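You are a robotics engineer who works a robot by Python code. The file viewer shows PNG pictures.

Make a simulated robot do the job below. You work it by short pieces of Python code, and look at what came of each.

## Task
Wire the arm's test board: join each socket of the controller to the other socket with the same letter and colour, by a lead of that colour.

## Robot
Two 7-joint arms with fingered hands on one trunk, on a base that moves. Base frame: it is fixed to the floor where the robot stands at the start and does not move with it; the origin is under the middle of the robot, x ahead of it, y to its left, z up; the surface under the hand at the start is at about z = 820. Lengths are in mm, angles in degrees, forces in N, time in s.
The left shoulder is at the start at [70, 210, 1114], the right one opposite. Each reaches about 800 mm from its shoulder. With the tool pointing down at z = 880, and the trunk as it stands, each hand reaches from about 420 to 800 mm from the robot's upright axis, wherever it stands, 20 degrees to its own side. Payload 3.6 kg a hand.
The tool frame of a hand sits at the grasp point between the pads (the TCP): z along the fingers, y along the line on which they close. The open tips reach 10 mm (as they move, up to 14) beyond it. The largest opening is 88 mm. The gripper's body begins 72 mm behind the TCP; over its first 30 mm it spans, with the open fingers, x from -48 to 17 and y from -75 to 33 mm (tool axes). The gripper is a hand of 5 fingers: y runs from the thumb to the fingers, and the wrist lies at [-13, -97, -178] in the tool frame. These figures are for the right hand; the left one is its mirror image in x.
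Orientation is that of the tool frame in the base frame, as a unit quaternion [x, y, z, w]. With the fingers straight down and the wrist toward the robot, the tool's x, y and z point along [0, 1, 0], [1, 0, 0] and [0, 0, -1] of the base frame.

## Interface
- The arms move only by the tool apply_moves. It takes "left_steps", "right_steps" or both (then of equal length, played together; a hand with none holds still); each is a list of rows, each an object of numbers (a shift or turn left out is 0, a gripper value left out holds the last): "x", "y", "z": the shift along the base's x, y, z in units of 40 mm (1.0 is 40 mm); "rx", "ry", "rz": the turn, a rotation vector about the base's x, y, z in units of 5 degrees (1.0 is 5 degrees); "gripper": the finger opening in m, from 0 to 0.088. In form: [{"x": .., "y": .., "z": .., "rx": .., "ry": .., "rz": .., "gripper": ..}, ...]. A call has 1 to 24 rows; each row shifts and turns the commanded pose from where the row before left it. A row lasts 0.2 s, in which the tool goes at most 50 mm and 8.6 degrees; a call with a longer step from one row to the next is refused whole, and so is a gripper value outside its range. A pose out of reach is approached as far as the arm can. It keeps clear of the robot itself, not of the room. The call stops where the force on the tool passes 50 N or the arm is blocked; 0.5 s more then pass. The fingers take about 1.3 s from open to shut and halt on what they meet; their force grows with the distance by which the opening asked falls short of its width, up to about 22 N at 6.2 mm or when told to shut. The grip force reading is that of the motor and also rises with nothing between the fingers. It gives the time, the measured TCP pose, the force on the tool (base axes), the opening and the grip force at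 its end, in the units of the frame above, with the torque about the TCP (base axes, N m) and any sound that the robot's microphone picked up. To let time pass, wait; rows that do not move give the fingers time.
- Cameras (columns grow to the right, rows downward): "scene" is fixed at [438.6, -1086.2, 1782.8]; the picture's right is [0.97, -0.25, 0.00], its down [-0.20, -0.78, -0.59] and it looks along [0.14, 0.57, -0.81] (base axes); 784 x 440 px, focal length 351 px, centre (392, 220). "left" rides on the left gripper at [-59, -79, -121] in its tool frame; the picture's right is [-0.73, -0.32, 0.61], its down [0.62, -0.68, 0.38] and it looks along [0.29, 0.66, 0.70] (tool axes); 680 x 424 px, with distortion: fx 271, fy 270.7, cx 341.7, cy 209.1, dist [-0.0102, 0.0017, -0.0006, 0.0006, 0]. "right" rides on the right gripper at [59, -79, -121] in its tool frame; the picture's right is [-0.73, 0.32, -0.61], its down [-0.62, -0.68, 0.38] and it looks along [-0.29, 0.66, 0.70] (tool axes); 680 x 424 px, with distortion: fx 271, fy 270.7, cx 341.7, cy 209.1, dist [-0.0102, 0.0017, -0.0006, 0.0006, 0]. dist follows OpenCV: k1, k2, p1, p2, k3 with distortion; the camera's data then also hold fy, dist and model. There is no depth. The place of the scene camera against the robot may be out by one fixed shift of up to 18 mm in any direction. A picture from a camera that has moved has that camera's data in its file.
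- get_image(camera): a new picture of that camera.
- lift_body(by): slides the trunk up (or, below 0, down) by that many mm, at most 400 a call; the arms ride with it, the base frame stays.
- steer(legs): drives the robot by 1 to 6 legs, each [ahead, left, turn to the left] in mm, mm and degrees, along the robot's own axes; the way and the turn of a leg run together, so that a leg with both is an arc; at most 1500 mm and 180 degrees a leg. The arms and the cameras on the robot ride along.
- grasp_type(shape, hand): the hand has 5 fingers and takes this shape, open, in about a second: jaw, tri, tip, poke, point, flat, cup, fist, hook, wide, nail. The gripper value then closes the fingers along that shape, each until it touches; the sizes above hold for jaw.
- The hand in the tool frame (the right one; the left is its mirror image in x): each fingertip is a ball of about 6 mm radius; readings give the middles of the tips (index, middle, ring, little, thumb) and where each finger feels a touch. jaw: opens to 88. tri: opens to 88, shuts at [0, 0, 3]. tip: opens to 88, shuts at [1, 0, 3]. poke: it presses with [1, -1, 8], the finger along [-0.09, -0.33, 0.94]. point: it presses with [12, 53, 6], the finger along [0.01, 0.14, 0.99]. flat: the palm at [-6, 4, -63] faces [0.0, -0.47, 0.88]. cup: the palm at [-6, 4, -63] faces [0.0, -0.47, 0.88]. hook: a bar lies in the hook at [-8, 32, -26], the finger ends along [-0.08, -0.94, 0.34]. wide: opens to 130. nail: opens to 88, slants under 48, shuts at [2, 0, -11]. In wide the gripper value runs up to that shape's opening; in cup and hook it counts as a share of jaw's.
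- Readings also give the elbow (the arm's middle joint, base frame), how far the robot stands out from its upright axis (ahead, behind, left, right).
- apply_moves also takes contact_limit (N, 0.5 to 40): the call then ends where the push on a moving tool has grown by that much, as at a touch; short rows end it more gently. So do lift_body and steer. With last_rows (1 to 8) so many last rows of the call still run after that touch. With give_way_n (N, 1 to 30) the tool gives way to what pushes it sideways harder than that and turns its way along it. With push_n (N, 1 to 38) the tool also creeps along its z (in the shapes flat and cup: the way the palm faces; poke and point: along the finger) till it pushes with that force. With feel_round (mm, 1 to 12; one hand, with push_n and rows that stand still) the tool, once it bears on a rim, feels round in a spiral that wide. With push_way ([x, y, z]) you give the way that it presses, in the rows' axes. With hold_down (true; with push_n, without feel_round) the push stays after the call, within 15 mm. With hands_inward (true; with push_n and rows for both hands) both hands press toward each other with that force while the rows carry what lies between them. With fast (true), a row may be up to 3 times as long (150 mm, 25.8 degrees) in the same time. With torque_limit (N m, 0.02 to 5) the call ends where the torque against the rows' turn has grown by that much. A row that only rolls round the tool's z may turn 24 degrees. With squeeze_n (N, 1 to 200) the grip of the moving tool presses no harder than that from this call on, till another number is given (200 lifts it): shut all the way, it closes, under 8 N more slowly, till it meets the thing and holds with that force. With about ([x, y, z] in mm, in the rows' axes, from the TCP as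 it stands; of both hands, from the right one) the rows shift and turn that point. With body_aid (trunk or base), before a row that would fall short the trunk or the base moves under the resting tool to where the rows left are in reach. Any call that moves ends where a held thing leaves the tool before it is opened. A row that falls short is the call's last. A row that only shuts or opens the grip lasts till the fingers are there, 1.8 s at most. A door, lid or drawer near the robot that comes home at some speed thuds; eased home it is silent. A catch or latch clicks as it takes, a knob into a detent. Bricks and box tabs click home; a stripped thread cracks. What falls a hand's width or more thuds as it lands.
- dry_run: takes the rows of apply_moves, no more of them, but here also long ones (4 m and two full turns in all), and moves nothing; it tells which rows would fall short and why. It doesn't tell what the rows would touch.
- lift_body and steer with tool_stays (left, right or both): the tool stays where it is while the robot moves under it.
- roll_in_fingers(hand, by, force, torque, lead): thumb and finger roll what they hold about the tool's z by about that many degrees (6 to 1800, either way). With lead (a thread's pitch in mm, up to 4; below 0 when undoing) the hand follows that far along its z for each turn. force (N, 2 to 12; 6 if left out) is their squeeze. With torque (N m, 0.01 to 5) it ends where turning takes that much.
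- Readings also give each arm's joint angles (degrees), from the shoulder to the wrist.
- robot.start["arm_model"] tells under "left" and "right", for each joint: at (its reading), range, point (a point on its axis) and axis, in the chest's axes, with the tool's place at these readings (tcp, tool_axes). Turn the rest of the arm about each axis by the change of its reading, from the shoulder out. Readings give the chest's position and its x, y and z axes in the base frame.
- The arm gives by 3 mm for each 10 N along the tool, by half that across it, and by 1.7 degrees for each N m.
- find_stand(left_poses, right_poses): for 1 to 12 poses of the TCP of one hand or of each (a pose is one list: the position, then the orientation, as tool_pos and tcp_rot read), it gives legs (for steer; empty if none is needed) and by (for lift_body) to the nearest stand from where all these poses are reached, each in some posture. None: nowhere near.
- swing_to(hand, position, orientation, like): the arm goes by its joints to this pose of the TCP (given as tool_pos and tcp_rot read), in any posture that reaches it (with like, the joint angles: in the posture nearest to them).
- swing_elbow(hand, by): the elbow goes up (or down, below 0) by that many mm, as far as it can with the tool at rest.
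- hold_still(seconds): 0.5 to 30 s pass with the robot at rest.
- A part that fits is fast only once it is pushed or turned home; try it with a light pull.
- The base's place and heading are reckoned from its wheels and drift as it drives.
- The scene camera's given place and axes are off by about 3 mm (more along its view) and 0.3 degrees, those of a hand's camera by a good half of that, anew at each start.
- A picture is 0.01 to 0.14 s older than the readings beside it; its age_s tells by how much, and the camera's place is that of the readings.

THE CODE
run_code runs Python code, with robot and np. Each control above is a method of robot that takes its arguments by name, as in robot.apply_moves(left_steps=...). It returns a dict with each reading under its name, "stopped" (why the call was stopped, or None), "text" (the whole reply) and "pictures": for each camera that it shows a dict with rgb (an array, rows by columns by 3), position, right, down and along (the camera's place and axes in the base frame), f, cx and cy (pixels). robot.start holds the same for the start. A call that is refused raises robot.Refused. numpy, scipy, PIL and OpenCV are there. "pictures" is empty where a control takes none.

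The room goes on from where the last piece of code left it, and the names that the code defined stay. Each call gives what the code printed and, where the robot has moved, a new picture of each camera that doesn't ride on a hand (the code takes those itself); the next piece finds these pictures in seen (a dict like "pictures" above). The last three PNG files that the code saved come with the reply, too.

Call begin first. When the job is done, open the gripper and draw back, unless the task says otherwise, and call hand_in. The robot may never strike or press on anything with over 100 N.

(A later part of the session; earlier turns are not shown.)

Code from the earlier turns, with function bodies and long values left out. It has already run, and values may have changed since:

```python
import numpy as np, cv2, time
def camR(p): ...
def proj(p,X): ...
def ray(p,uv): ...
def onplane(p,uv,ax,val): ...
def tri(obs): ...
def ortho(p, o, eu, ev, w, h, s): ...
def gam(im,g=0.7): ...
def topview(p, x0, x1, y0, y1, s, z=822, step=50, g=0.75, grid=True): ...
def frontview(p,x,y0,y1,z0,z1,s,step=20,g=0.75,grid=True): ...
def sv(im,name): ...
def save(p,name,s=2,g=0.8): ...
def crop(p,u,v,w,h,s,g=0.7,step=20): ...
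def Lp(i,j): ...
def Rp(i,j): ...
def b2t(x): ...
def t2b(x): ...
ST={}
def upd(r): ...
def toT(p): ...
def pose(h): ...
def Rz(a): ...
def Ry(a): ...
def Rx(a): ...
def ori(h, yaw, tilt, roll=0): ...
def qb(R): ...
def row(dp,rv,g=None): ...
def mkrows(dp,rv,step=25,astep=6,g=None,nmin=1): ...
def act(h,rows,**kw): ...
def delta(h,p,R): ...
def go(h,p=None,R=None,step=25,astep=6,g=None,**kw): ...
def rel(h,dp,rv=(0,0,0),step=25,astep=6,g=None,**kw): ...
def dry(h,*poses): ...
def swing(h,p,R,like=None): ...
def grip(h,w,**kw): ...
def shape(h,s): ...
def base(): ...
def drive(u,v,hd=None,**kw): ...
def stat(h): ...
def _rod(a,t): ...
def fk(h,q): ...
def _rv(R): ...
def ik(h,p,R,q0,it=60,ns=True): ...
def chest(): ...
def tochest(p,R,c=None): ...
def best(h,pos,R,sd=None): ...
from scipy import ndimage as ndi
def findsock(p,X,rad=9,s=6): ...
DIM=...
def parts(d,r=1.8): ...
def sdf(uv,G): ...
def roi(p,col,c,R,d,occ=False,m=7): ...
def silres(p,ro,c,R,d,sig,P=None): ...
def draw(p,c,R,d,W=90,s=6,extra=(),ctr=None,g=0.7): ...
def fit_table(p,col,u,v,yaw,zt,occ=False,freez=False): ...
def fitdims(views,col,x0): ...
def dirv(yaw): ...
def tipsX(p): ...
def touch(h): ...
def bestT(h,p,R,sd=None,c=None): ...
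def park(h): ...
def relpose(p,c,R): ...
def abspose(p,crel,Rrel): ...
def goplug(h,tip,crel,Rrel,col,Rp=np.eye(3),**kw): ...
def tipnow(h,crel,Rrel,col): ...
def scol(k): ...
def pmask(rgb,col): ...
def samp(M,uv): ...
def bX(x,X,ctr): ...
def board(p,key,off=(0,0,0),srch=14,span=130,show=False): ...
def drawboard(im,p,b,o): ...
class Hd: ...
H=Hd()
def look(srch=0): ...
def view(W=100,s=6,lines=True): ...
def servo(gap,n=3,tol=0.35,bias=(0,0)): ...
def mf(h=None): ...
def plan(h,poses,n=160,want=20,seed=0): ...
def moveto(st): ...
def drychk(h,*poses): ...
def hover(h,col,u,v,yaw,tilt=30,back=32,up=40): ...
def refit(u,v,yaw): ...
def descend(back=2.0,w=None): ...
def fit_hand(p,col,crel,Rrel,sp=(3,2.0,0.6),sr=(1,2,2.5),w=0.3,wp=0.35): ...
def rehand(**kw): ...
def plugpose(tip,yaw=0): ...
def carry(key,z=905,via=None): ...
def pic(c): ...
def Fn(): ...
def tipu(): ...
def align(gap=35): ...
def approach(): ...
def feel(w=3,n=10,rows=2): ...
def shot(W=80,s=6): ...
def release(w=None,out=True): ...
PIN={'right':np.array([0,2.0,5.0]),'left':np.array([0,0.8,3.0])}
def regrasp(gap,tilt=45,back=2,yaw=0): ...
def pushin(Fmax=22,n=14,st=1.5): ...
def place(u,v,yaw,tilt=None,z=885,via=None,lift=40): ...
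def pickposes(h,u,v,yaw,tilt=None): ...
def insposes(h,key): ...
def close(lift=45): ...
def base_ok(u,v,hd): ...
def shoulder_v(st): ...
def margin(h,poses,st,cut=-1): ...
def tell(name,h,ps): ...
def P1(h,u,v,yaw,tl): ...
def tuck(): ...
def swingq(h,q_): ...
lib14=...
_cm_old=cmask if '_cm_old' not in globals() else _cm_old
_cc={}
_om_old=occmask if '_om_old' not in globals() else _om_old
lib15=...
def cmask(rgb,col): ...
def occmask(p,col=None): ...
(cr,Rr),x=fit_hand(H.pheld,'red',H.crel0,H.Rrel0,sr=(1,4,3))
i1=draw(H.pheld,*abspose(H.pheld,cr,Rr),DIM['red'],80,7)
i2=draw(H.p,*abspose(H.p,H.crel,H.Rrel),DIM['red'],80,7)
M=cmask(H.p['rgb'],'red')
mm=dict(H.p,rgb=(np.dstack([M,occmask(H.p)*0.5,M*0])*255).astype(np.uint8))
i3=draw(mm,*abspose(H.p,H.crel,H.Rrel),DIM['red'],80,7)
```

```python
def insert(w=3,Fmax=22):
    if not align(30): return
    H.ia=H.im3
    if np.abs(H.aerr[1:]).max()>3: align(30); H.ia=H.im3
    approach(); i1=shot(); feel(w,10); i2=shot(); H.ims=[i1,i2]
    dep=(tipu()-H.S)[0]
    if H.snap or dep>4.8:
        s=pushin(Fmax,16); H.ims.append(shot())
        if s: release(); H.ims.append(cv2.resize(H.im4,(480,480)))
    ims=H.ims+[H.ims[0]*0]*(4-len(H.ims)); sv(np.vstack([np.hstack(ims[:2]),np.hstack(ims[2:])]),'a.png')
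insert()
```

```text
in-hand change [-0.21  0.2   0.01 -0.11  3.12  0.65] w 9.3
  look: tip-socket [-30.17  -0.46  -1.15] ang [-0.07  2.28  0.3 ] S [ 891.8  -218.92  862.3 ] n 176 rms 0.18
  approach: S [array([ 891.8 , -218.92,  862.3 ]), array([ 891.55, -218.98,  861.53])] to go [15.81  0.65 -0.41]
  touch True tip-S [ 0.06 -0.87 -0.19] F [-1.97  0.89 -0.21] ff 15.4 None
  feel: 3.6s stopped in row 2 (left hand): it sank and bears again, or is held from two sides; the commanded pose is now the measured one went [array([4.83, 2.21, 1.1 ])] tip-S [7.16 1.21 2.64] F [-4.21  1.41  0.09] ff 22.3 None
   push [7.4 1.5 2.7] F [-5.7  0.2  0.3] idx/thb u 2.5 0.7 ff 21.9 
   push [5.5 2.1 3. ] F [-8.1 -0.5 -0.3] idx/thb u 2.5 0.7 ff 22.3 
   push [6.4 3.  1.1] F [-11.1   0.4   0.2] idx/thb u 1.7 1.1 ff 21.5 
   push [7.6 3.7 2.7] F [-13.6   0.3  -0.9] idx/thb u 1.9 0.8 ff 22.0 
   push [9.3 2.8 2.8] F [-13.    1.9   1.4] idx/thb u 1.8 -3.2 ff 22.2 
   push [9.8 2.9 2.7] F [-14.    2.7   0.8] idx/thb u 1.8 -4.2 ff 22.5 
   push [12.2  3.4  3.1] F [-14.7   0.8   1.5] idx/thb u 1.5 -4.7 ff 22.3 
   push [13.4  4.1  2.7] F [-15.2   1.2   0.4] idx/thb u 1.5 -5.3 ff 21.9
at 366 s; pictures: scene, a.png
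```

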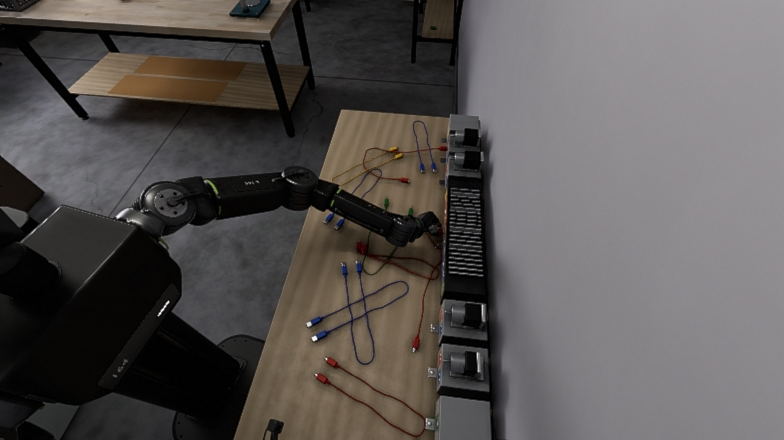

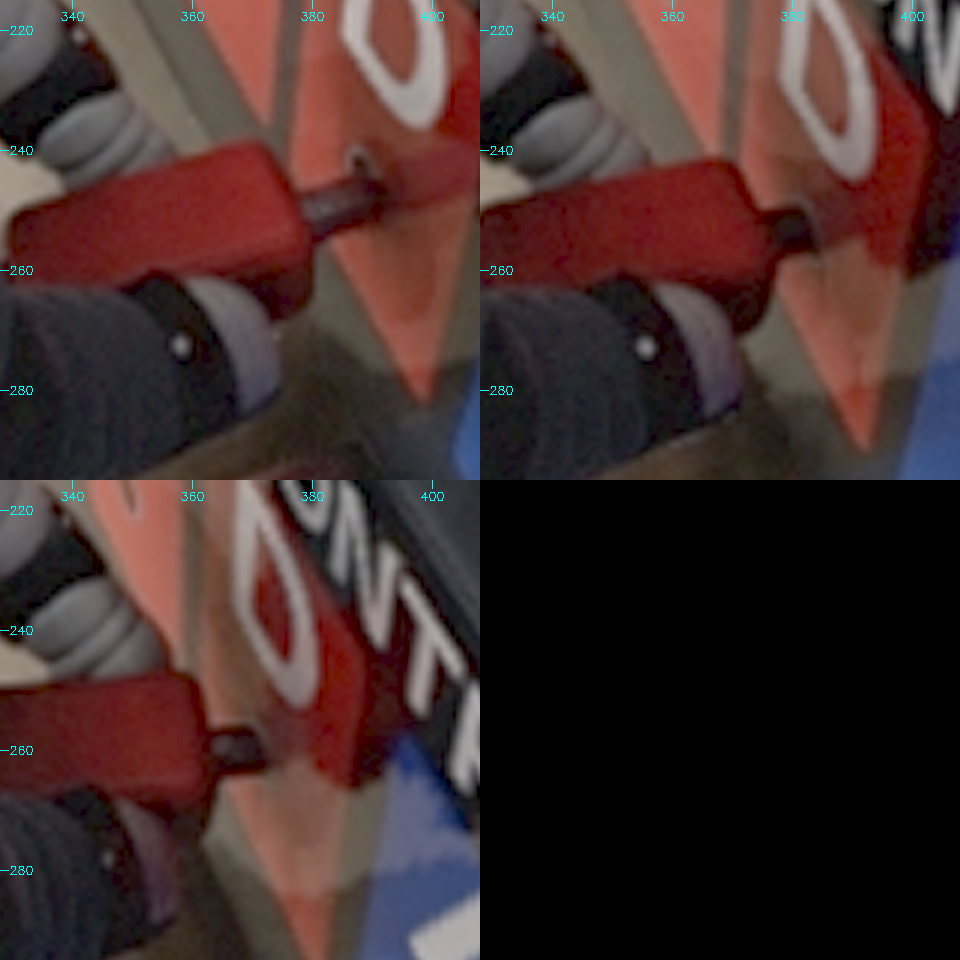

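```python
def tinfo():
    h=H.h; T=np.array(ST[h+'_fingertips'])[[0,4]]@pose(h)[1].T
    print('   tip-S',np.round(tipu()-H.S,1),'F',np.round(Fn()-H.F0,1),'idx',np.round(T[0],1),'thb',np.round(T[1],1),'ff',ST[h+'_finger_force'])
ims=[]
for d in[(-3,-1,-0.5),(-3,-1,-0.5),(-2,-1,-0.5),(0,-1,-0.5)]:
    rel('left',d); tinfo(); ims.append(shot(70,5))
sv(np.hstack(ims),'a.png')
```

```text
tip-S [13.1  3.5  2.8] F [-11.4   3.9   1.2] idx [ 1.6 11.  -1.4] thb [-5.1 -8.7 -4.9] ff 22.1
   tip-S [12.1  2.6  3.1] F [-4.7  3.5  1.8] idx [ 1.7 11.  -1.4] thb [ -3.6 -10.8  -4.1] ff 22.4
   tip-S [11.   2.2  2.4] F [-3.5  3.   1.1] idx [ 1.7 11.  -1.4] thb [-1.6 -9.5 -3.9] ff 22.0
   tip-S [9.6 1.1 1.1] F [-4.   3.1  2.1] idx [ 1.7 11.  -1.4] thb [-1.3 -9.9 -3.4] ff 22.4
at 368 s; pictures: scene, a.png
```

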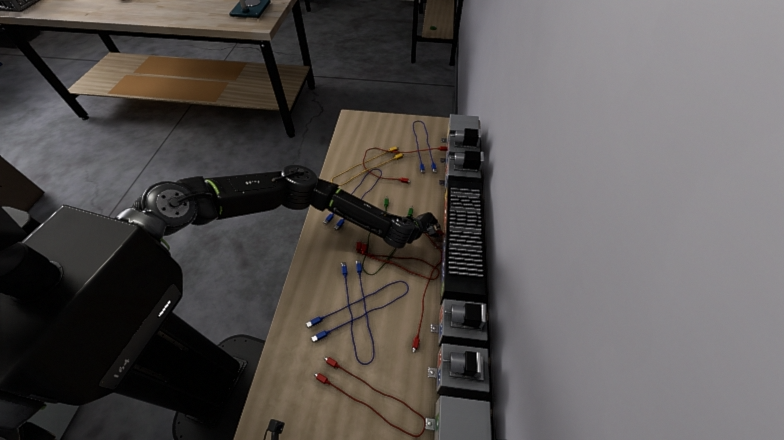

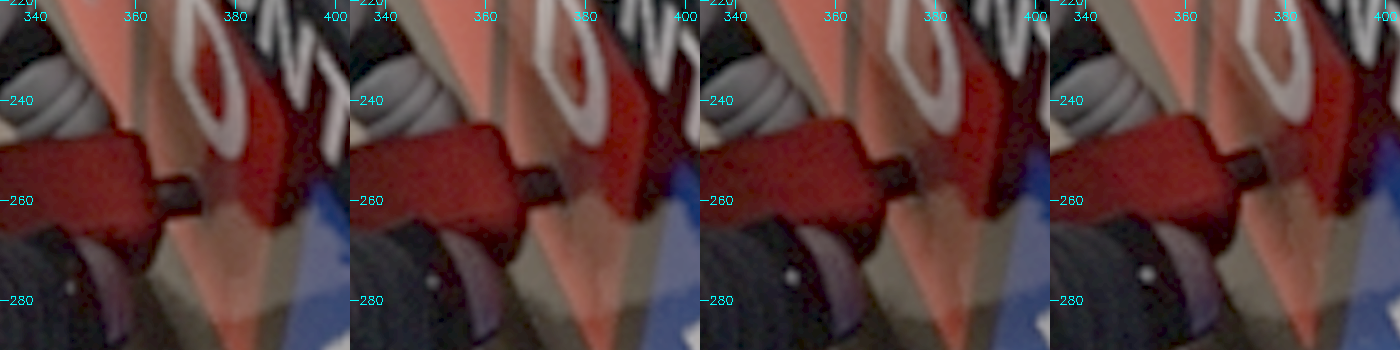

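```python
def stroke(d=9,lat=(0,0),n=3):
    r=upd(robot.apply_moves(**{H.h+'_steps':[row([d/n,lat[0]/n,lat[1]/n],[0,0,0])]*n})); print('  stroke',r['stopped'] or '',r.get('heard')); tinfo()
    if r.get('heard'): H.snap=r.get('heard')
stroke(9,(-0.5,-0.5)); sv(shot(),'a.png')
```

```text
stroke  None
   tip-S [12.3  1.7  3.1] F [-12.6   4.4   2.1] idx [ 1.6 11.  -1.4] thb [-3.9 -8.7 -4.7] ff 22.5
at 369 s; pictures: scene, a.png
```

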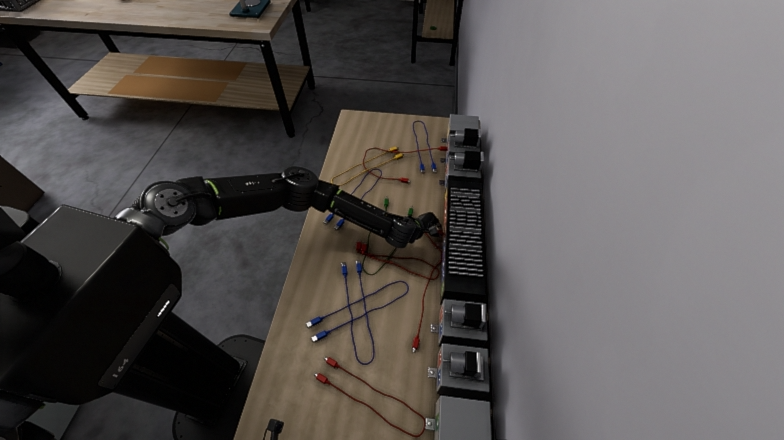

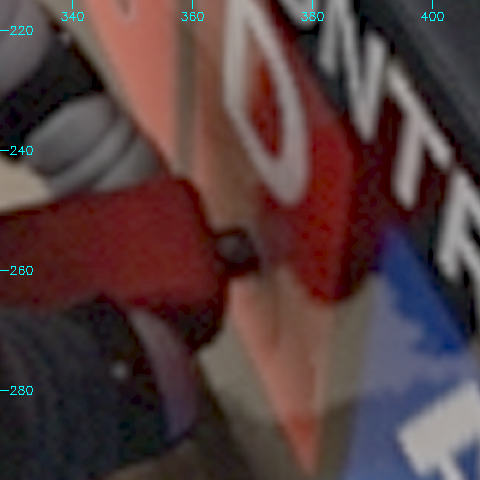

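```python
rel('left',(-7,-1,-1)); tinfo()
release(); sv(H.im4,'a.png'); save(H.p,'b.png',1.3)
```

```text
tip-S [10.5 -0.7 -0.9] F [-4.3  6.5  4.1] idx [ 2.  12.3 -1.8] thb [-0.6 -9.1 -3. ] ff 22.5
  eased F [-0.8   3.39  2.49] tip-S [10.25 -0.89 -1.  ]
at 376 s; pictures: scene, a.png, b.png
```

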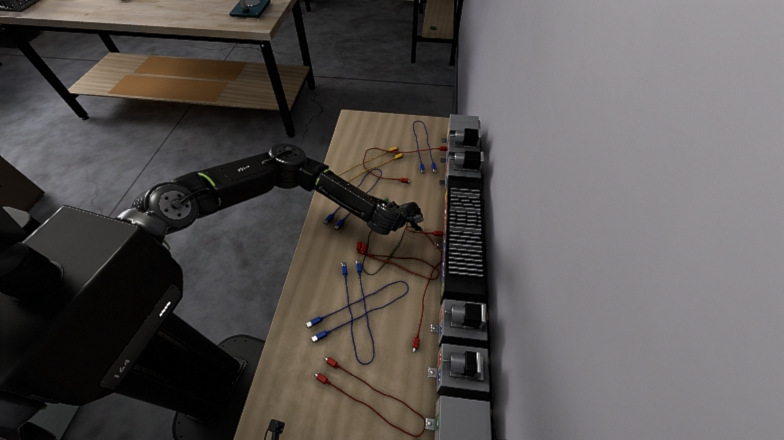

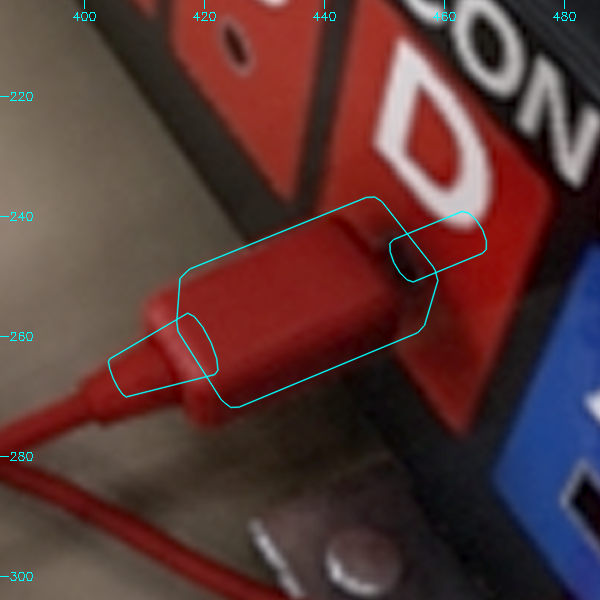

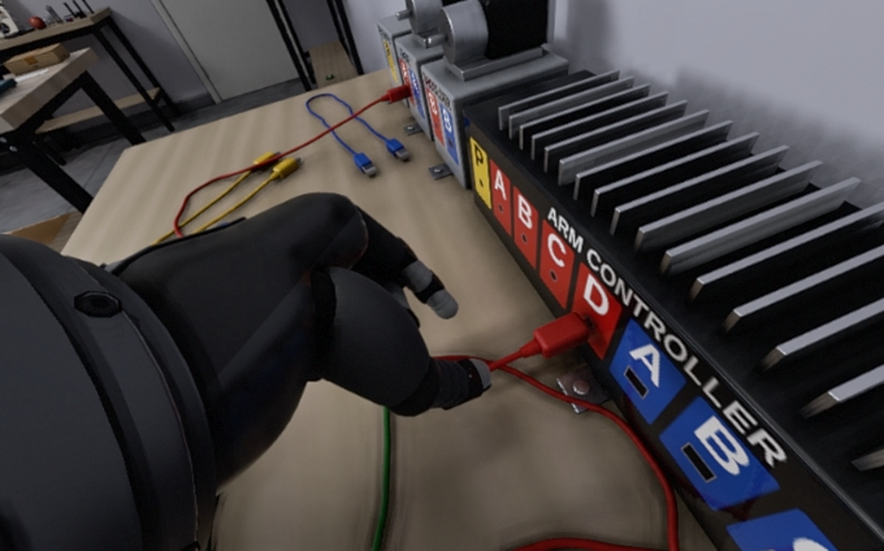

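```python
PIN['left']=np.array([0,2.8,4.0])
def pushin(Fmax=22,n=10,st=2.5):
    h=H.h
    for i in range(n):
        stroke(st,n=1); F=Fn()-H.F0; T=np.array(ST[h+'_fingertips'])[[0,4]]@pose(h)[1].T
        if -F[0]>Fmax or(H.snap and -F[0]>11) or (T[0,0]-T[1,0])>5.5: break
    return H.snap
if regrasp(4.3,50,back=2,yaw=4):
    i0=H.im2; stat('left'); grip('left',0); tinfo(); s=pushin(); i1=shot(100,6); sv(np.hstack([i0,i1]),'a.png')
```

```text
regrasp at [-0.51  1.7  -0.49] n 140
left p [ 869.02 -220.63  863.7 ] yaw 3.9 tilt 49.9 F [ 0.23  0.52 -0.7 ] w 24.1 ff 0.1 q [34.1, 54.3, -48.7, 71.1, 1.0, -62.9, 156.9] elb [ 459.59 -261.75 1063.8 ]
   tip-S [ 4.5  0.8 -1. ] F [-0.2 -0.4 -0.3] idx [ 2.9  9.2 -0.7] thb [  3.1 -11.2  -1.7] ff 22.0
  stroke  None
   tip-S [5.8 1.8 0.2] F [-4.3  0.3 -0.1] idx [ 2.9  9.2 -0.7] thb [  2.  -12.   -2.3] ff 21.9
  stroke  None
   tip-S [7.  2.  1.8] F [-8.5  0.3  0.9] idx [ 2.9  9.2 -0.7] thb [  0.6 -10.6  -3.5] ff 21.6
  stroke  None
   tip-S [6.6 2.1 0.3] F [-11.9   1.2   1.8] idx [ 2.8  9.2 -0.7] thb [  0.  -10.8  -4.1] ff 22.3
  stroke  None
   tip-S [8.1 3.4 0.3] F [-13.4   1.9   2.1] idx [ 2.8  9.2 -0.7] thb [ -1.5 -10.9  -4.3] ff 21.9
  stroke  None
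   tip-S [8.2 3.2 2.6] F [-14.2  -0.2   2.7] idx [ 2.8  9.2 -0.7] thb [ -2.5 -11.3  -5.4] ff 22.0
  stroke  None
   tip-S [12.   2.6  1.7] F [-16.4  -1.6   3. ] idx [ 2.8  9.2 -0.7] thb [-3.9 -9.8 -6.9] ff 22.3
at 387 s; pictures: scene, a.png
```

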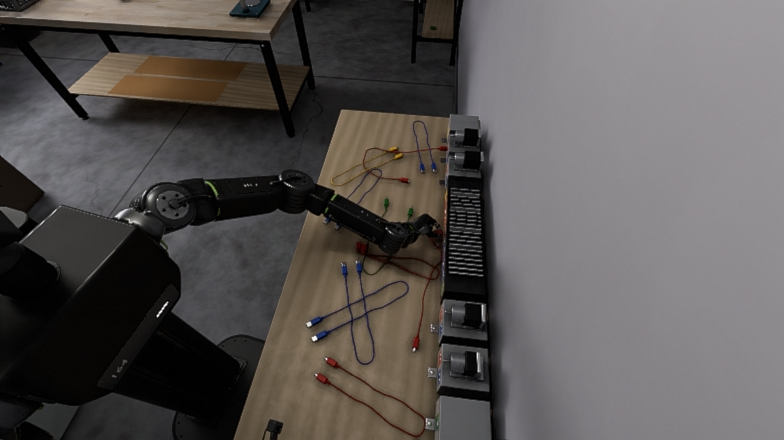

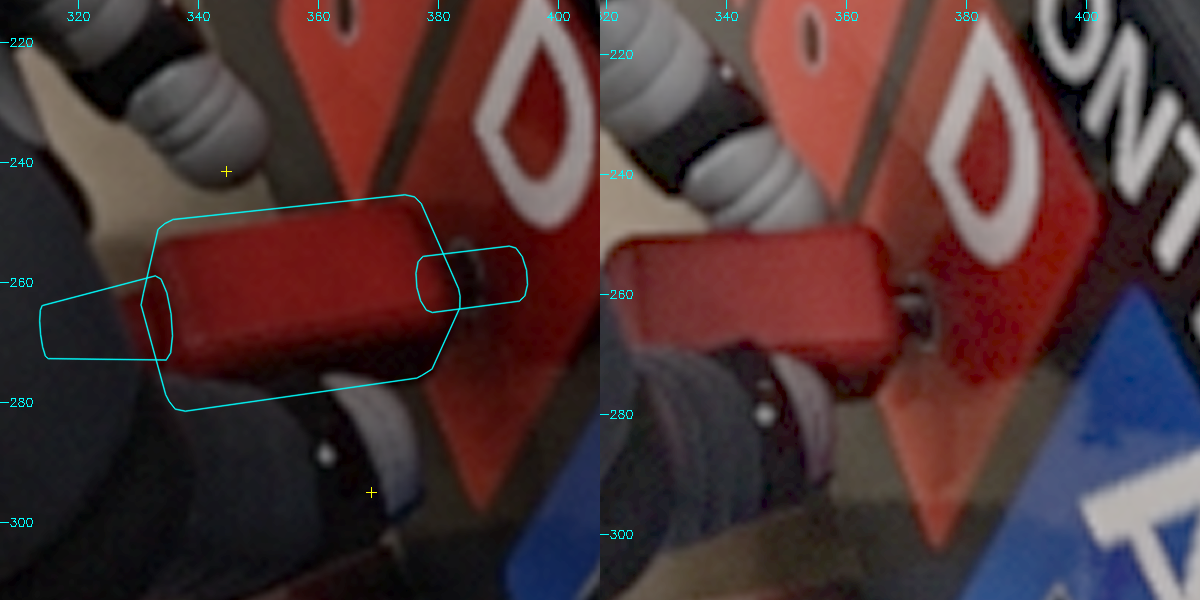

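```python
lib16=r'''
def gapfit(p,b,col):
    # how far the plug's body stands off the face: slide the outline along the axis onto its rear edges
    d=DIM[col]; g=ndi.gaussian_filter(p['rgb'].astype(float),(0.5,0.5,0)); M=cmask(p['rgb'],col); best=[]
    for gap in np.arange(-1.5,12,0.25):
        c=b['S']-[gap+d['L']/2,0,0]; s=0
        sg=1 if p['cam']=='left' else -1
        E=[(-d['L']/2,sg*(d['W']/2-1),z) for z in(2,4,5.5)]+[(-d['L']/2,-sg*(d['W']/2-1),-z) for z in(4,5.5)]+[(-d['L']/2,sg*(d['W']/2-2.5),d['H']/2-1.5)]
        for e in E:
            s+=samp(M,proj(p,(c+e+[1.2,0,0])[None]))[0]-samp(M,proj(p,(c+e-[1.2,0,0])[None]))[0]
        best.append((s,gap))
    return max(best)[1]
def behind(gap,tilt=50,up=6.0):
    h=H.h; d=DIM[H.col]; R=ori(h,0,tilt); S=board(H.p,H.key,H.off,4)['S']
    off=np.array([-gap-d['L']-10,0,up])
    t=S+off-R@PIN[h]
    if not drychk(h,(t+[-8,0,18],R),(t,R),(t+[16,0,0],R)): return False
    go(h,t+[-8,0,18],R,g=1.5,step=10,astep=4); grip(h,1.0)
    for k,dd in enumerate(([-8,0,8],[0,0,0],[0,0,0])):
        p=pic(h); b=board(p,H.key,H.off,3 if k==0 else 0); H.off=b['x'][:3].copy()
        e=b['S']+off+dd-(p['tp']+p['tR']@PIN[h])
        if k==2 and np.abs(e[1:]).max()<0.9: break
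        rel(h,e*(0.7 if k==2 else 1),step=4,contact_limit=3)
    p=pic(h); b=board(p,H.key,H.off,0); H.p=p; H.b=b; H.S=b['S']
    print('  behind: off by',p['tp']+p['tR']@PIN[h]-(b['S']+off),'n',b['n'])
    H.crel,H.Rrel=relpose(p,b['S']-[gap+d['L']/2+4,0,0],np.eye(3)); H.F0=mf(); H.snap=None
    H.im2=draw(p,b['S']-[gap+d['L']/2,0,0],np.eye(3),d,110,5,tipsX(p),ctr=b['S']-[gap+d['L'],0,0]); return True
def backpush(Fmax=30,n=14,st=2.5):
    for i in range(n):
        stroke(st,n=1); F=Fn()-H.F0
        if -F[0]>Fmax or(H.snap and -F[0]>10) or (tipu()-H.S)[0]>DIM[H.col]['pl']+7: break
    return H.snap
def leave():
    h=H.h; F=Fn()-H.F0
    rel(h,(-6+F[0]*0.55,0,0),step=4); rel(h,(-6,0,22),step=6,contact_limit=5); p0,R0=pose(h)
    go(h,[min(p0[0],H.S[0]-75),p0[1],H.S[2]+45],ori(h,0,35),step=12)
    p=pic(h); H.p=p; b=board(p,H.key,H.off,5); d=DIM[H.col]; H.gap=gapfit(p,b,H.col); print('  gap',H.gap)
    H.im4=draw(p,b['S']-[d['L']/2,0,0],np.eye(3),d,100,6)
'''
open('lib16.py','w').write(lib16); exec(lib16)
release(); b=board(H.p,H.key,H.off,4); gap=gapfit(H.p,b,'red'); print(gap); i0=cv2.resize(H.im4,(550,550))
if behind(gap): sv(np.hstack([i0,H.im2]),'a.png'); tinfo()
```

```text
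eased F [-1.74  1.68  0.42] tip-S [10.79  2.    1.49]
5.5
  behind: off by [ 0.21  0.53 -0.26] n 175
   tip-S [-0.5  1.7  0.1] F [ 0.6  0.4 -0.4] idx [ -2.3 -19.4  10.3] thb [-5.5 10.2 -1.5] ff 21.6
at 409 s; pictures: scene, a.png
```

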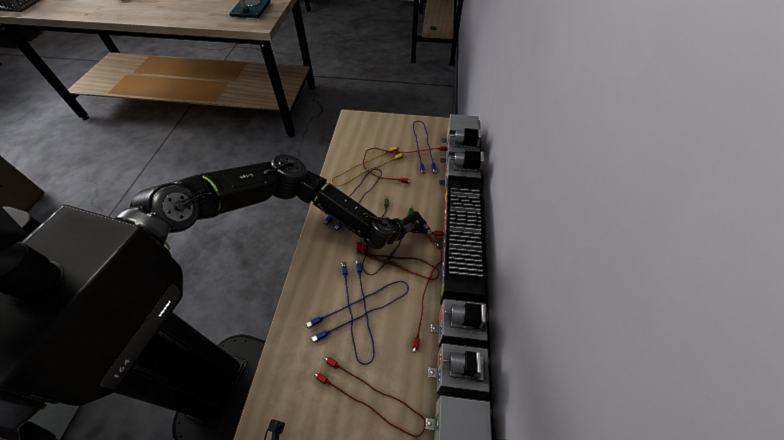

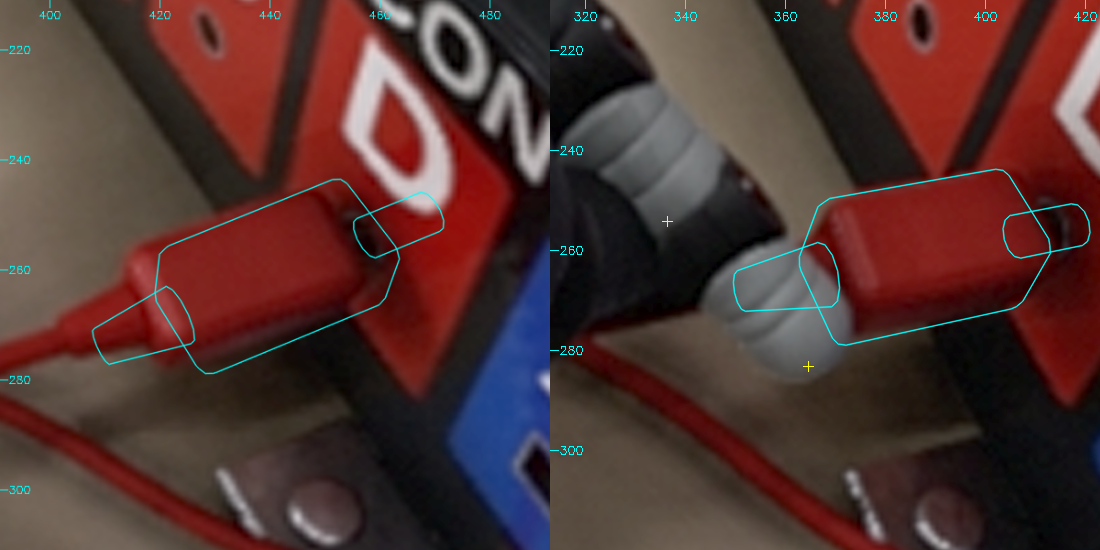

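```python
rel('left',(-10,0,25),step=6,contact_limit=4); grip('left',25); tinfo()
for w in(10,5):
    grip('left',w); print(ST['left_gripper_width'],ST['left_fingertips']); tinfo()
p=pic('left'); sv(crop(p,370,250,130,130,5)[0],'a.png')
```

```text
tip-S [-11.7   2.7  23.4] F [0.2 0.3 0.1] idx [ 1.8 17.6 -2.1] thb [  2.3 -19.2  -1.9] ff 0.1
10.1 [[-0.4, 7.3, 2.2], [7.0, -2.1, -41.0], [20.9, -5.3, -48.4], [31.0, -7.0, -53.1], [0.3, -6.7, 0.6]]
   tip-S [-11.6   2.7  23.4] F [-0.1  0.5 -1.2] idx [ 1.9  7.3 -1.1] thb [ 0.3 -6.7 -0.6] ff 0.0
5.2 [[-1.1, 5.0, 2.1], [7.0, -2.1, -41.0], [20.9, -5.3, -48.4], [30.1, -6.0, -53.1], [0.5, -4.4, 0.4]]
   tip-S [-11.6   2.7  23.3] F [-0.9  1.  -0.8] idx [ 2.3  5.  -0.5] thb [-0.  -4.4 -0.7] ff 0.1
at 417 s; pictures: scene, a.png
```

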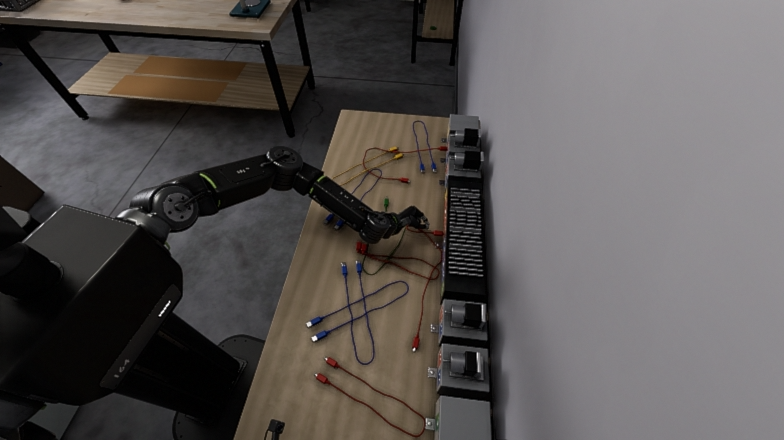

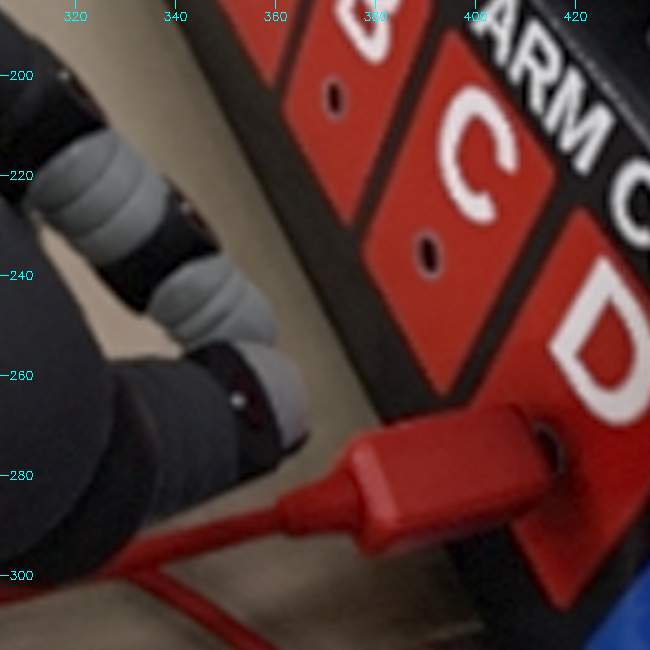

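```python
lib17=r'''
def behind(gap,tilt=50,up=5.0):
    h=H.h; d=DIM[H.col]; R=ori(h,0,tilt); S=board(H.p,H.key,H.off,4)['S']
    off=np.array([-gap-d['L']-10,0,up]); PN=PIN[h]-[0,0,1.0]
    t=S+off-R@PN
    if not drychk(h,(t+[-8,0,20],R),(t,R),(t+[16,0,0],R)): return False
    go(h,t+[-8,0,20],R,step=10,astep=4); grip(h,20); grip(h,10.5); print('  tips',ST[h+'_fingertips'][0],ST[h+'_fingertips'][4],ST[h+'_finger_force'])
    for k,dd in enumerate(([-8,0,8],[0,0,0],[0,0,0])):
        p=pic(h); b=board(p,H.key,H.off,3 if k==0 else 0); H.off=b['x'][:3].copy()
        e=b['S']+off+dd-(p['tp']+p['tR']@PN)
        if k==2 and np.abs(e[1:]).max()<0.9: break
        rel(h,e*(0.7 if k==2 else 1),step=4,contact_limit=3)
    p=pic(h); b=board(p,H.key,H.off,0); H.p=p; H.b=b; H.S=b['S']
    print('  behind: off by',p['tp']+p['tR']@PN-(b['S']+off),'n',b['n'])
    H.crel,H.Rrel=relpose(p,b['S']-[gap+d['L']/2+4,0,0],np.eye(3)); H.F0=mf(); H.snap=None
    H.im2=draw(p,b['S']-[gap+d['L']/2,0,0],np.eye(3),d,110,5,tipsX(p),ctr=b['S']-[gap+d['L'],0,0]); return True
'''
open('lib17.py','w').write(lib17); exec(lib17)
H.p=pic('left')
if behind(5):
    i0=H.im2; tinfo(); ims=[]
    for i in range(4):
        stroke(2.5,n=1)
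        if i%2: ims.append(shot(110,5))
    sv(np.hstack([i0]+ims),'a.png')
```

```text
tips [-1.0, 11.5, 3.3] [0.3, -10.7, 1.8] 0.1
  behind: off by [ 0.46  0.06 -0.19] n 170
   tip-S [-0.8  2.3 -1.1] F [ 0.5 -0.4 -0.1] idx [ 3.2 11.5 -1.4] thb [  2.4 -12.2  -2.4] ff 0.1
  stroke  None
   tip-S [ 1.7  3.5 -1.1] F [ 0.6 -0.8  0.5] idx [ 3.2 11.5 -1.4] thb [  2.4 -12.2  -2.4] ff 0.0
  stroke  None
   tip-S [ 4.3  2.2 -0.9] F [ 0.2  0.1 -0.4] idx [ 3.2 11.5 -1.4] thb [  2.4 -12.2  -2.4] ff 0.0
  stroke  None
   tip-S [ 4.8  2.1 -0.5] F [-1.3 -0.6  0. ] idx [ 3.2 11.5 -1.4] thb [  2.4 -12.2  -2.4] ff 0.2
  stroke  None
   tip-S [7.8 1.3 0.4] F [-2.1 -0.9 -0.4] idx [ 3.2 11.5 -1.4] thb [  0.5 -11.   -1.7] ff 0.0
at 425 s; pictures: scene, a.png
```

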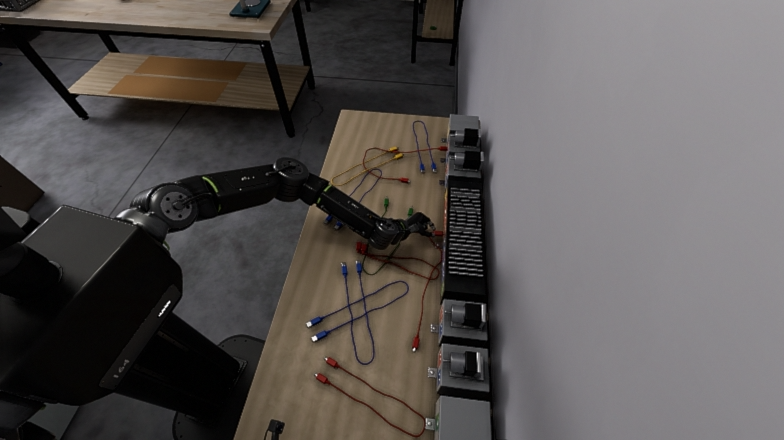

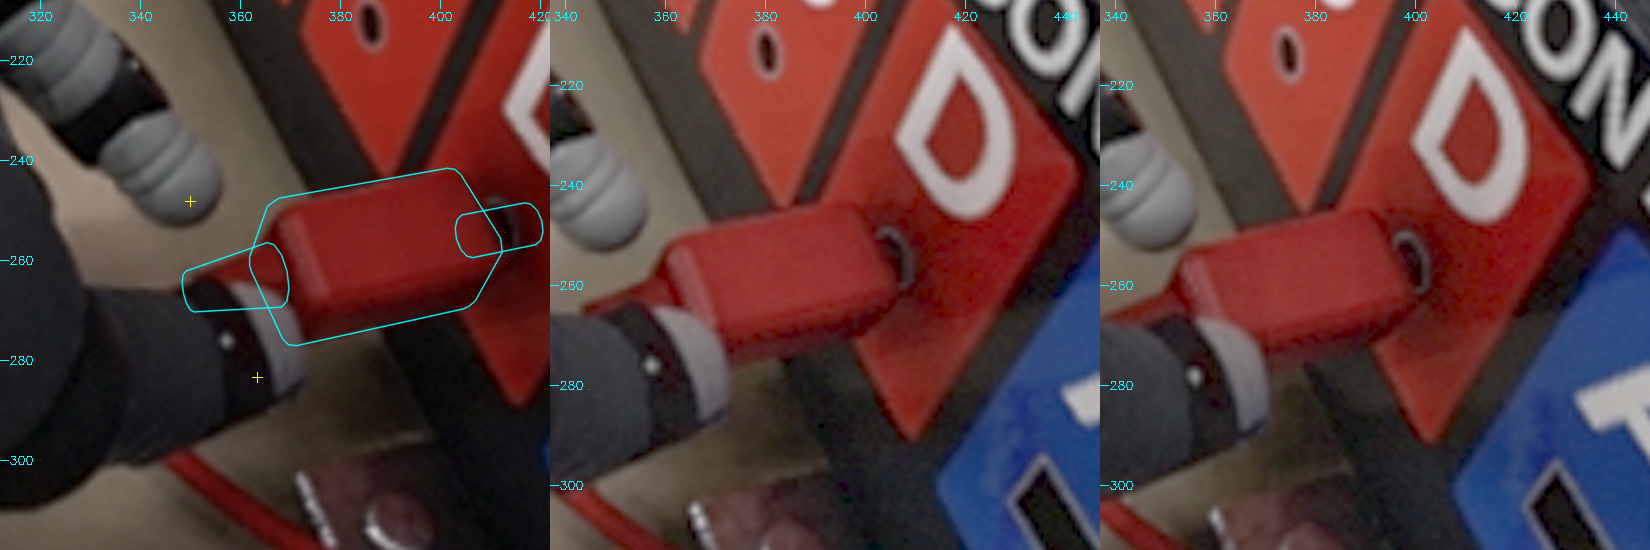

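```python
rel('left',(-9,0,0),step=4); tinfo()
for w in(7,3.5):
    grip('left',w); T=np.array(ST['left_fingertips']); print(w,ST['left_gripper_width'],T[0],T[4],ST['left_finger_force'],ST.get('left_touch'))
    if T[0,1]-T[4,1]<16.5: break
p=pic('left'); b=board(p,H.key,H.off,0); print(p['tp']+p['tR']@(PIN['left']-[0,0,1])-b['S'])
sv(draw(p,b['S']-[5+13.65,0,0],np.eye(3),DIM['red'],110,6,tipsX(p),ctr=b['S']-[32,0,0]),'a.png'); tinfo()
```

```text
tip-S [ 0.6  2.5 -0.5] F [-0.5 -0.8  0. ] idx [ 2.7  6.7 -0.8] thb [ 0.9 -8.3  0.1] ff 0.1
7 5.4 [-0.2  8.7  1.9] [ 0.1 -8.1  2.3] 0.0 [None, None, None, None, [-0.5, -8.7, 5.2]]
3.5 3.4 [-0.2  8.7  1.9] [-0.6 -8.1  3.6] 0.1 [None, None, None, None, [-0.5, -8.7, 5.2]]
[-40.58   0.48   4.65]
   tip-S [ 0.8  2.5 -0.4] F [-0.7  1.1  0. ] idx [ 1.6  8.7 -1.1] thb [ 3.1 -8.1 -1.9] ff 0.1
at 428 s; pictures: scene, a.png
```

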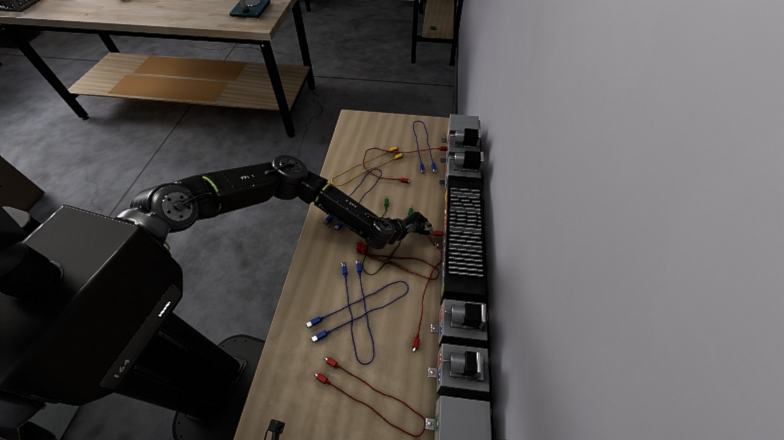

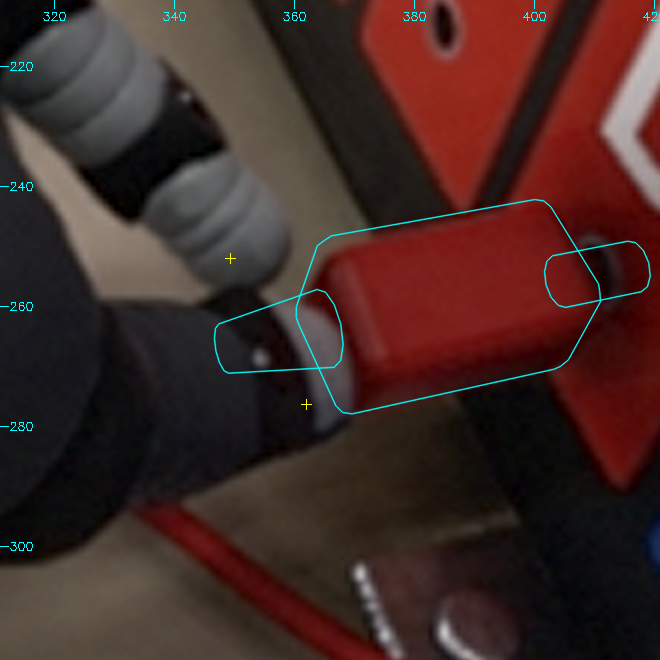

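```python
rel('left',(0,-2,-1)); ims=[]
for i in range(8):
    stroke(2.5,n=1); F=Fn()-H.F0; print('      ',ST.get('left_touch'))
    if i%2: ims.append(shot(100,4))
    if -F[0]>28 or H.snap or (tipu()-H.S)[0]>13: break
ims.append(shot(100,4)); sv(np.hstack(ims[-4:]),'a.png')
```

```text
stroke  None
   tip-S [ 2.1 -0.2 -1.3] F [ 0.1 -0.  -0.3] idx [ 1.6  8.7 -1.1] thb [ 3.1 -8.1 -1.9] ff 0.0
       [None, None, None, None, [-0.5, -8.7, 5.2]]
  stroke  None
   tip-S [ 4.5  1.3 -1.7] F [-1.7  0.3 -0.3] idx [ 2.7  6.9 -1.1] thb [ 3.1 -8.1 -1.9] ff 0.0
       [[-4.0, 7.3, 6.6], None, None, None, [-2.7, -7.9, 7.8]]
  stroke  None
   tip-S [ 5.7  0.4 -1.2] F [-6.6 -1.4  0.9] idx [ 2.7  8.3 -1.5] thb [ 0.9 -8.9 -2.6] ff 0.1
       [[-2.5, 7.1, 5.0], None, None, None, [-1.8, -7.4, 7.2]]
  stroke  None
   tip-S [ 6.6 -0.2 -0.3] F [-8.9  0.4  0.8] idx [ 4.1  8.2 -2. ] thb [ 1.6 -7.4 -1.4] ff 0.1
       [[-3.1, 7.9, 6.1], None, None, None, [-2.0, -6.7, 7.2]]
  stroke  snap
   tip-S [ 9.4  2.1 -0.8] F [-10.4   2.2   1.2] idx [ 2.2  6.1 -1.6] thb [ 2.  -7.  -0.9] ff 6.9
       [[-2.4, 5.7, 6.7], None, None, None, [-0.1, -6.1, 7.3]]
at 432 s; pictures: scene, a.png
```

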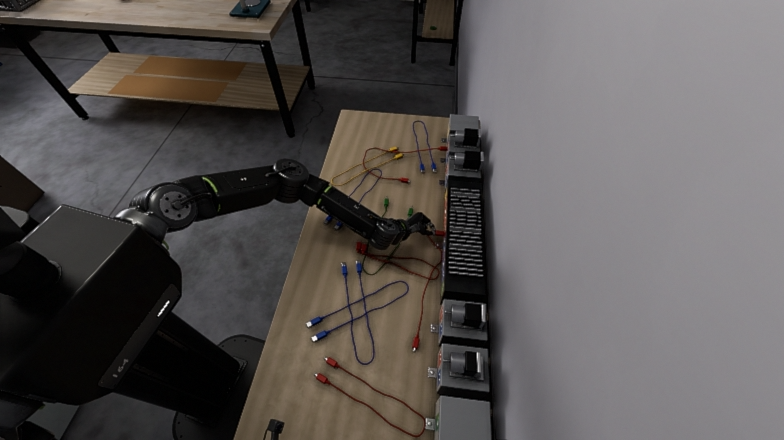

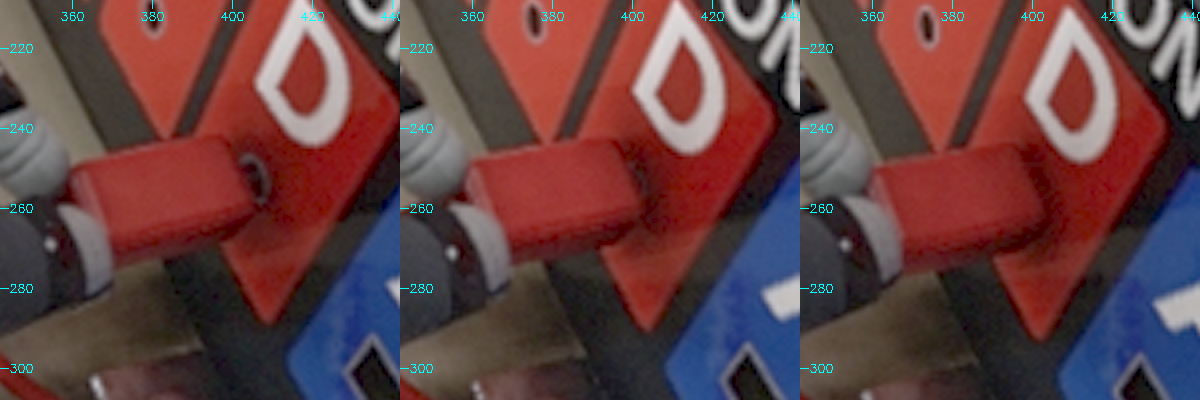

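```python
def leave():
    h=H.h; F=Fn()-H.F0
    rel(h,(F[0]*0.55,0,0),step=4); grip(h,16); rel(h,(-5,0,0)); rel(h,(-5,0,22),step=6,contact_limit=5); p0,R0=pose(h)
    go(h,[min(p0[0],H.S[0]-75),p0[1],H.S[2]+45],ori(h,0,35),step=12,g=25)
    p=pic(h); H.p=p; b=board(p,H.key,H.off,5); d=DIM[H.col]; H.gap=gapfit(p,b,H.col); print('  gap',H.gap)
    H.im4=draw(p,b['S']-[d['L']/2,0,0],np.eye(3),d,100,6)
stroke(2.5,n=1); leave(); sv(H.im4,'a.png')
go('left',(790,-380,930),ori('left',-80,25)); p=pic('left'); 
def sceneview():
    return topview(pic('scene'),420,910,-790,420,1.25,z=820,grid=False)
sv(topview(p,700,900,-680,-300,3,z=826),'b.png'); sv(sceneview(),'c.png')
```

```text
stroke  None
   tip-S [ 9.6  2.2 -0.6] F [-14.9   1.9   1.8] idx [ 2.2  6.1 -1.6] thb [ 0.4 -7.6 -2.1] ff 8.1
  gap 0.75
at 442 s; pictures: scene, a.png, b.png, c.png
```

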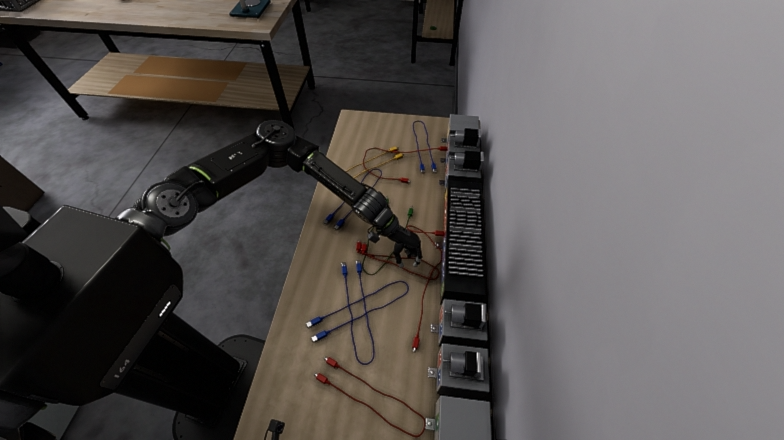

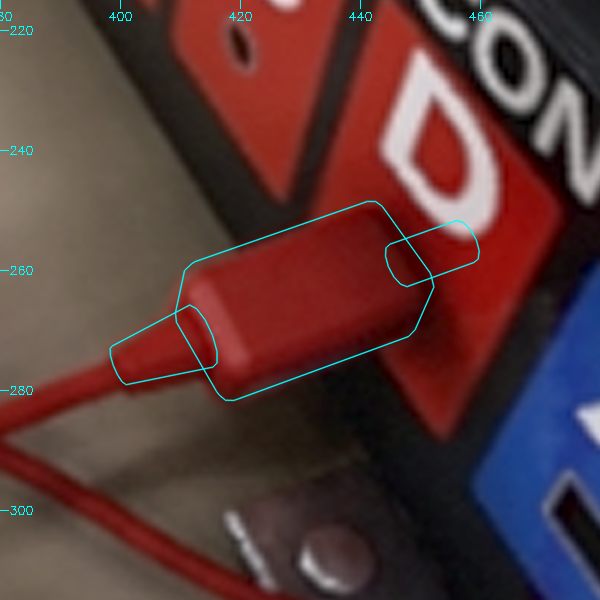

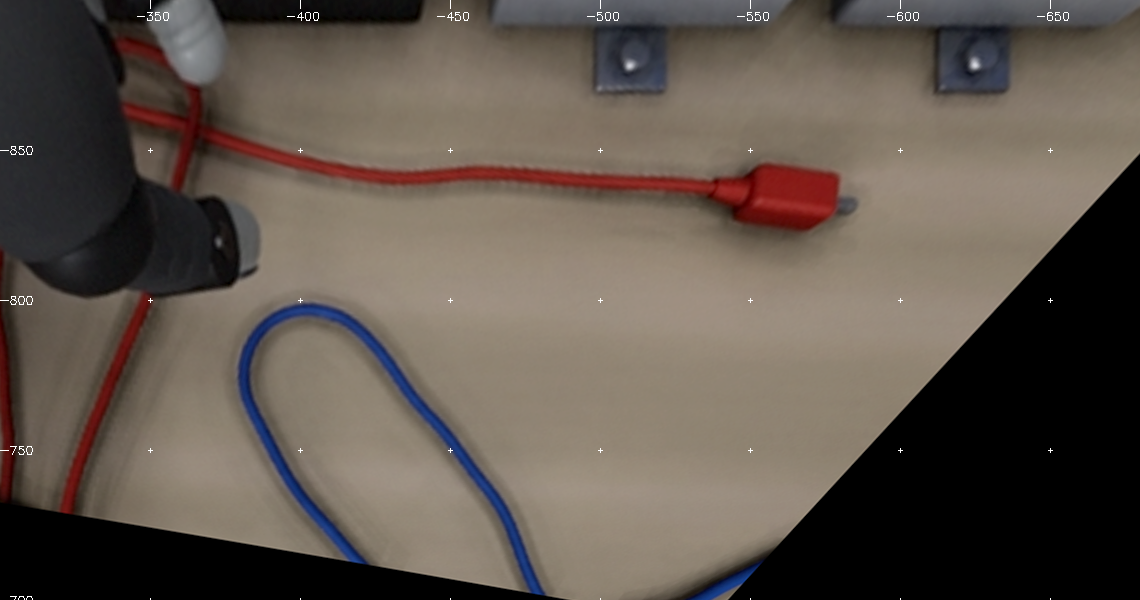

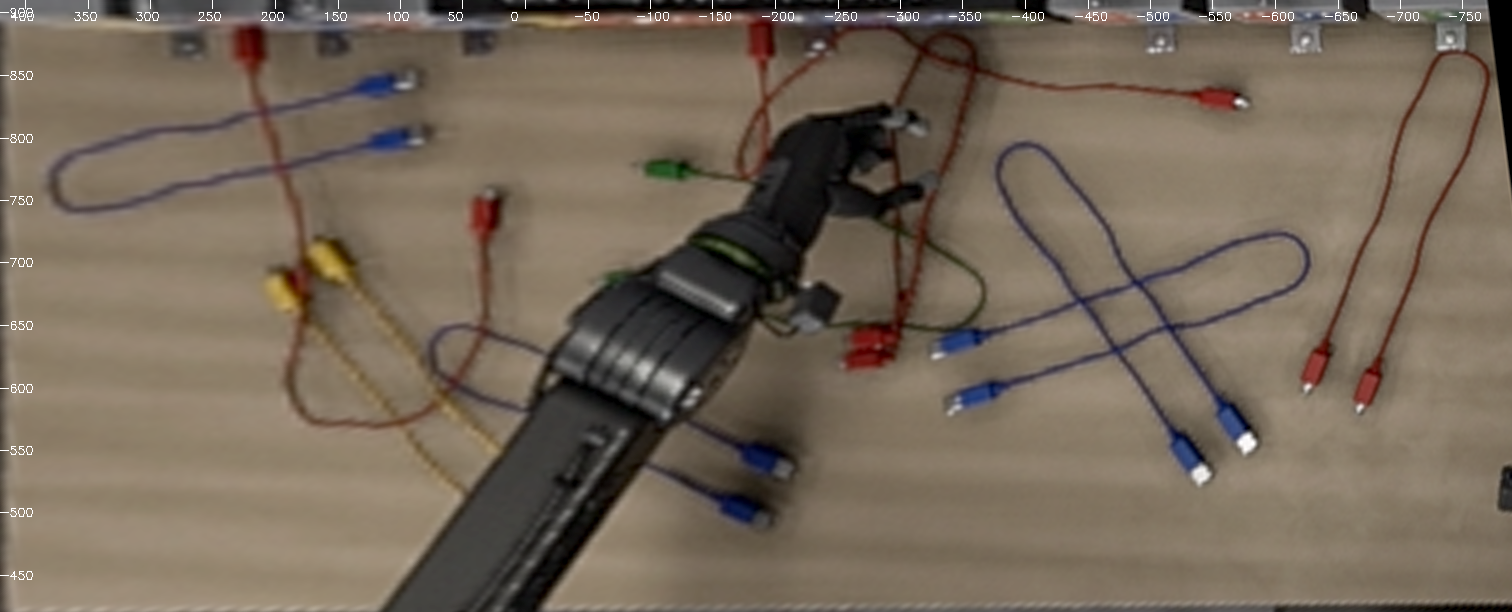

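```python
for yw in(-45,-35,-25):
    for tl in(20,35):
        print(yw,tl,'L %.0f'%margin('left',P1('left',790,-520,yw,tl),base())[0],end=' | ')
print()
if hover('left','red',835,-562,-93,tilt=32):
    i0=H.im
    if descend():
        close(30); sv(np.hstack([H.im2,H.im3]),'a.png')
        for yw in(-25,-35,-45):
            if drychk('left',plugpose(np.array([795,-525,850])+23*dirv(yw),yw)): print('ok',yw); break
    else: sv(H.im2,'a.png')
```

```text
-45 20 L 7 | -45 35 L 16 | -35 20 L 2 | -35 35 L 5 | -25 20 L 4 | -25 35 L -1 | 
  plug [ 832.18 -559.5   828.9 ] yaw -97.9 e 0.06
left p [ 834.84 -531.64  870.7 ] yaw -93.0 tilt 32.1 F [0.52 0.31 0.8 ] w 24.3 ff 0.2 q [45.8, 51.4, -59.8, 81.0, 70.3, -32.5, 39.4] elb [ 494.53 -279.64 1082.  ]
  down: touch True tips z 827.8 830.1 plug-pinch [ 0.06  2.13 -0.57] dyaw 0.5 e 0.06
  shut: w 7.9 ff 9.6 20.2 [[-1.7, 5.9, 4.4], None, None, None, [0.2, -9.6, 2.5]]
  in-hand change [ 0.08  0.46  0.03 -0.   -0.66  0.77] w 10.5
  crel [0.81 3.26 4.09] ff 10.3
ok -25
at 454 s; pictures: scene, a.png
```

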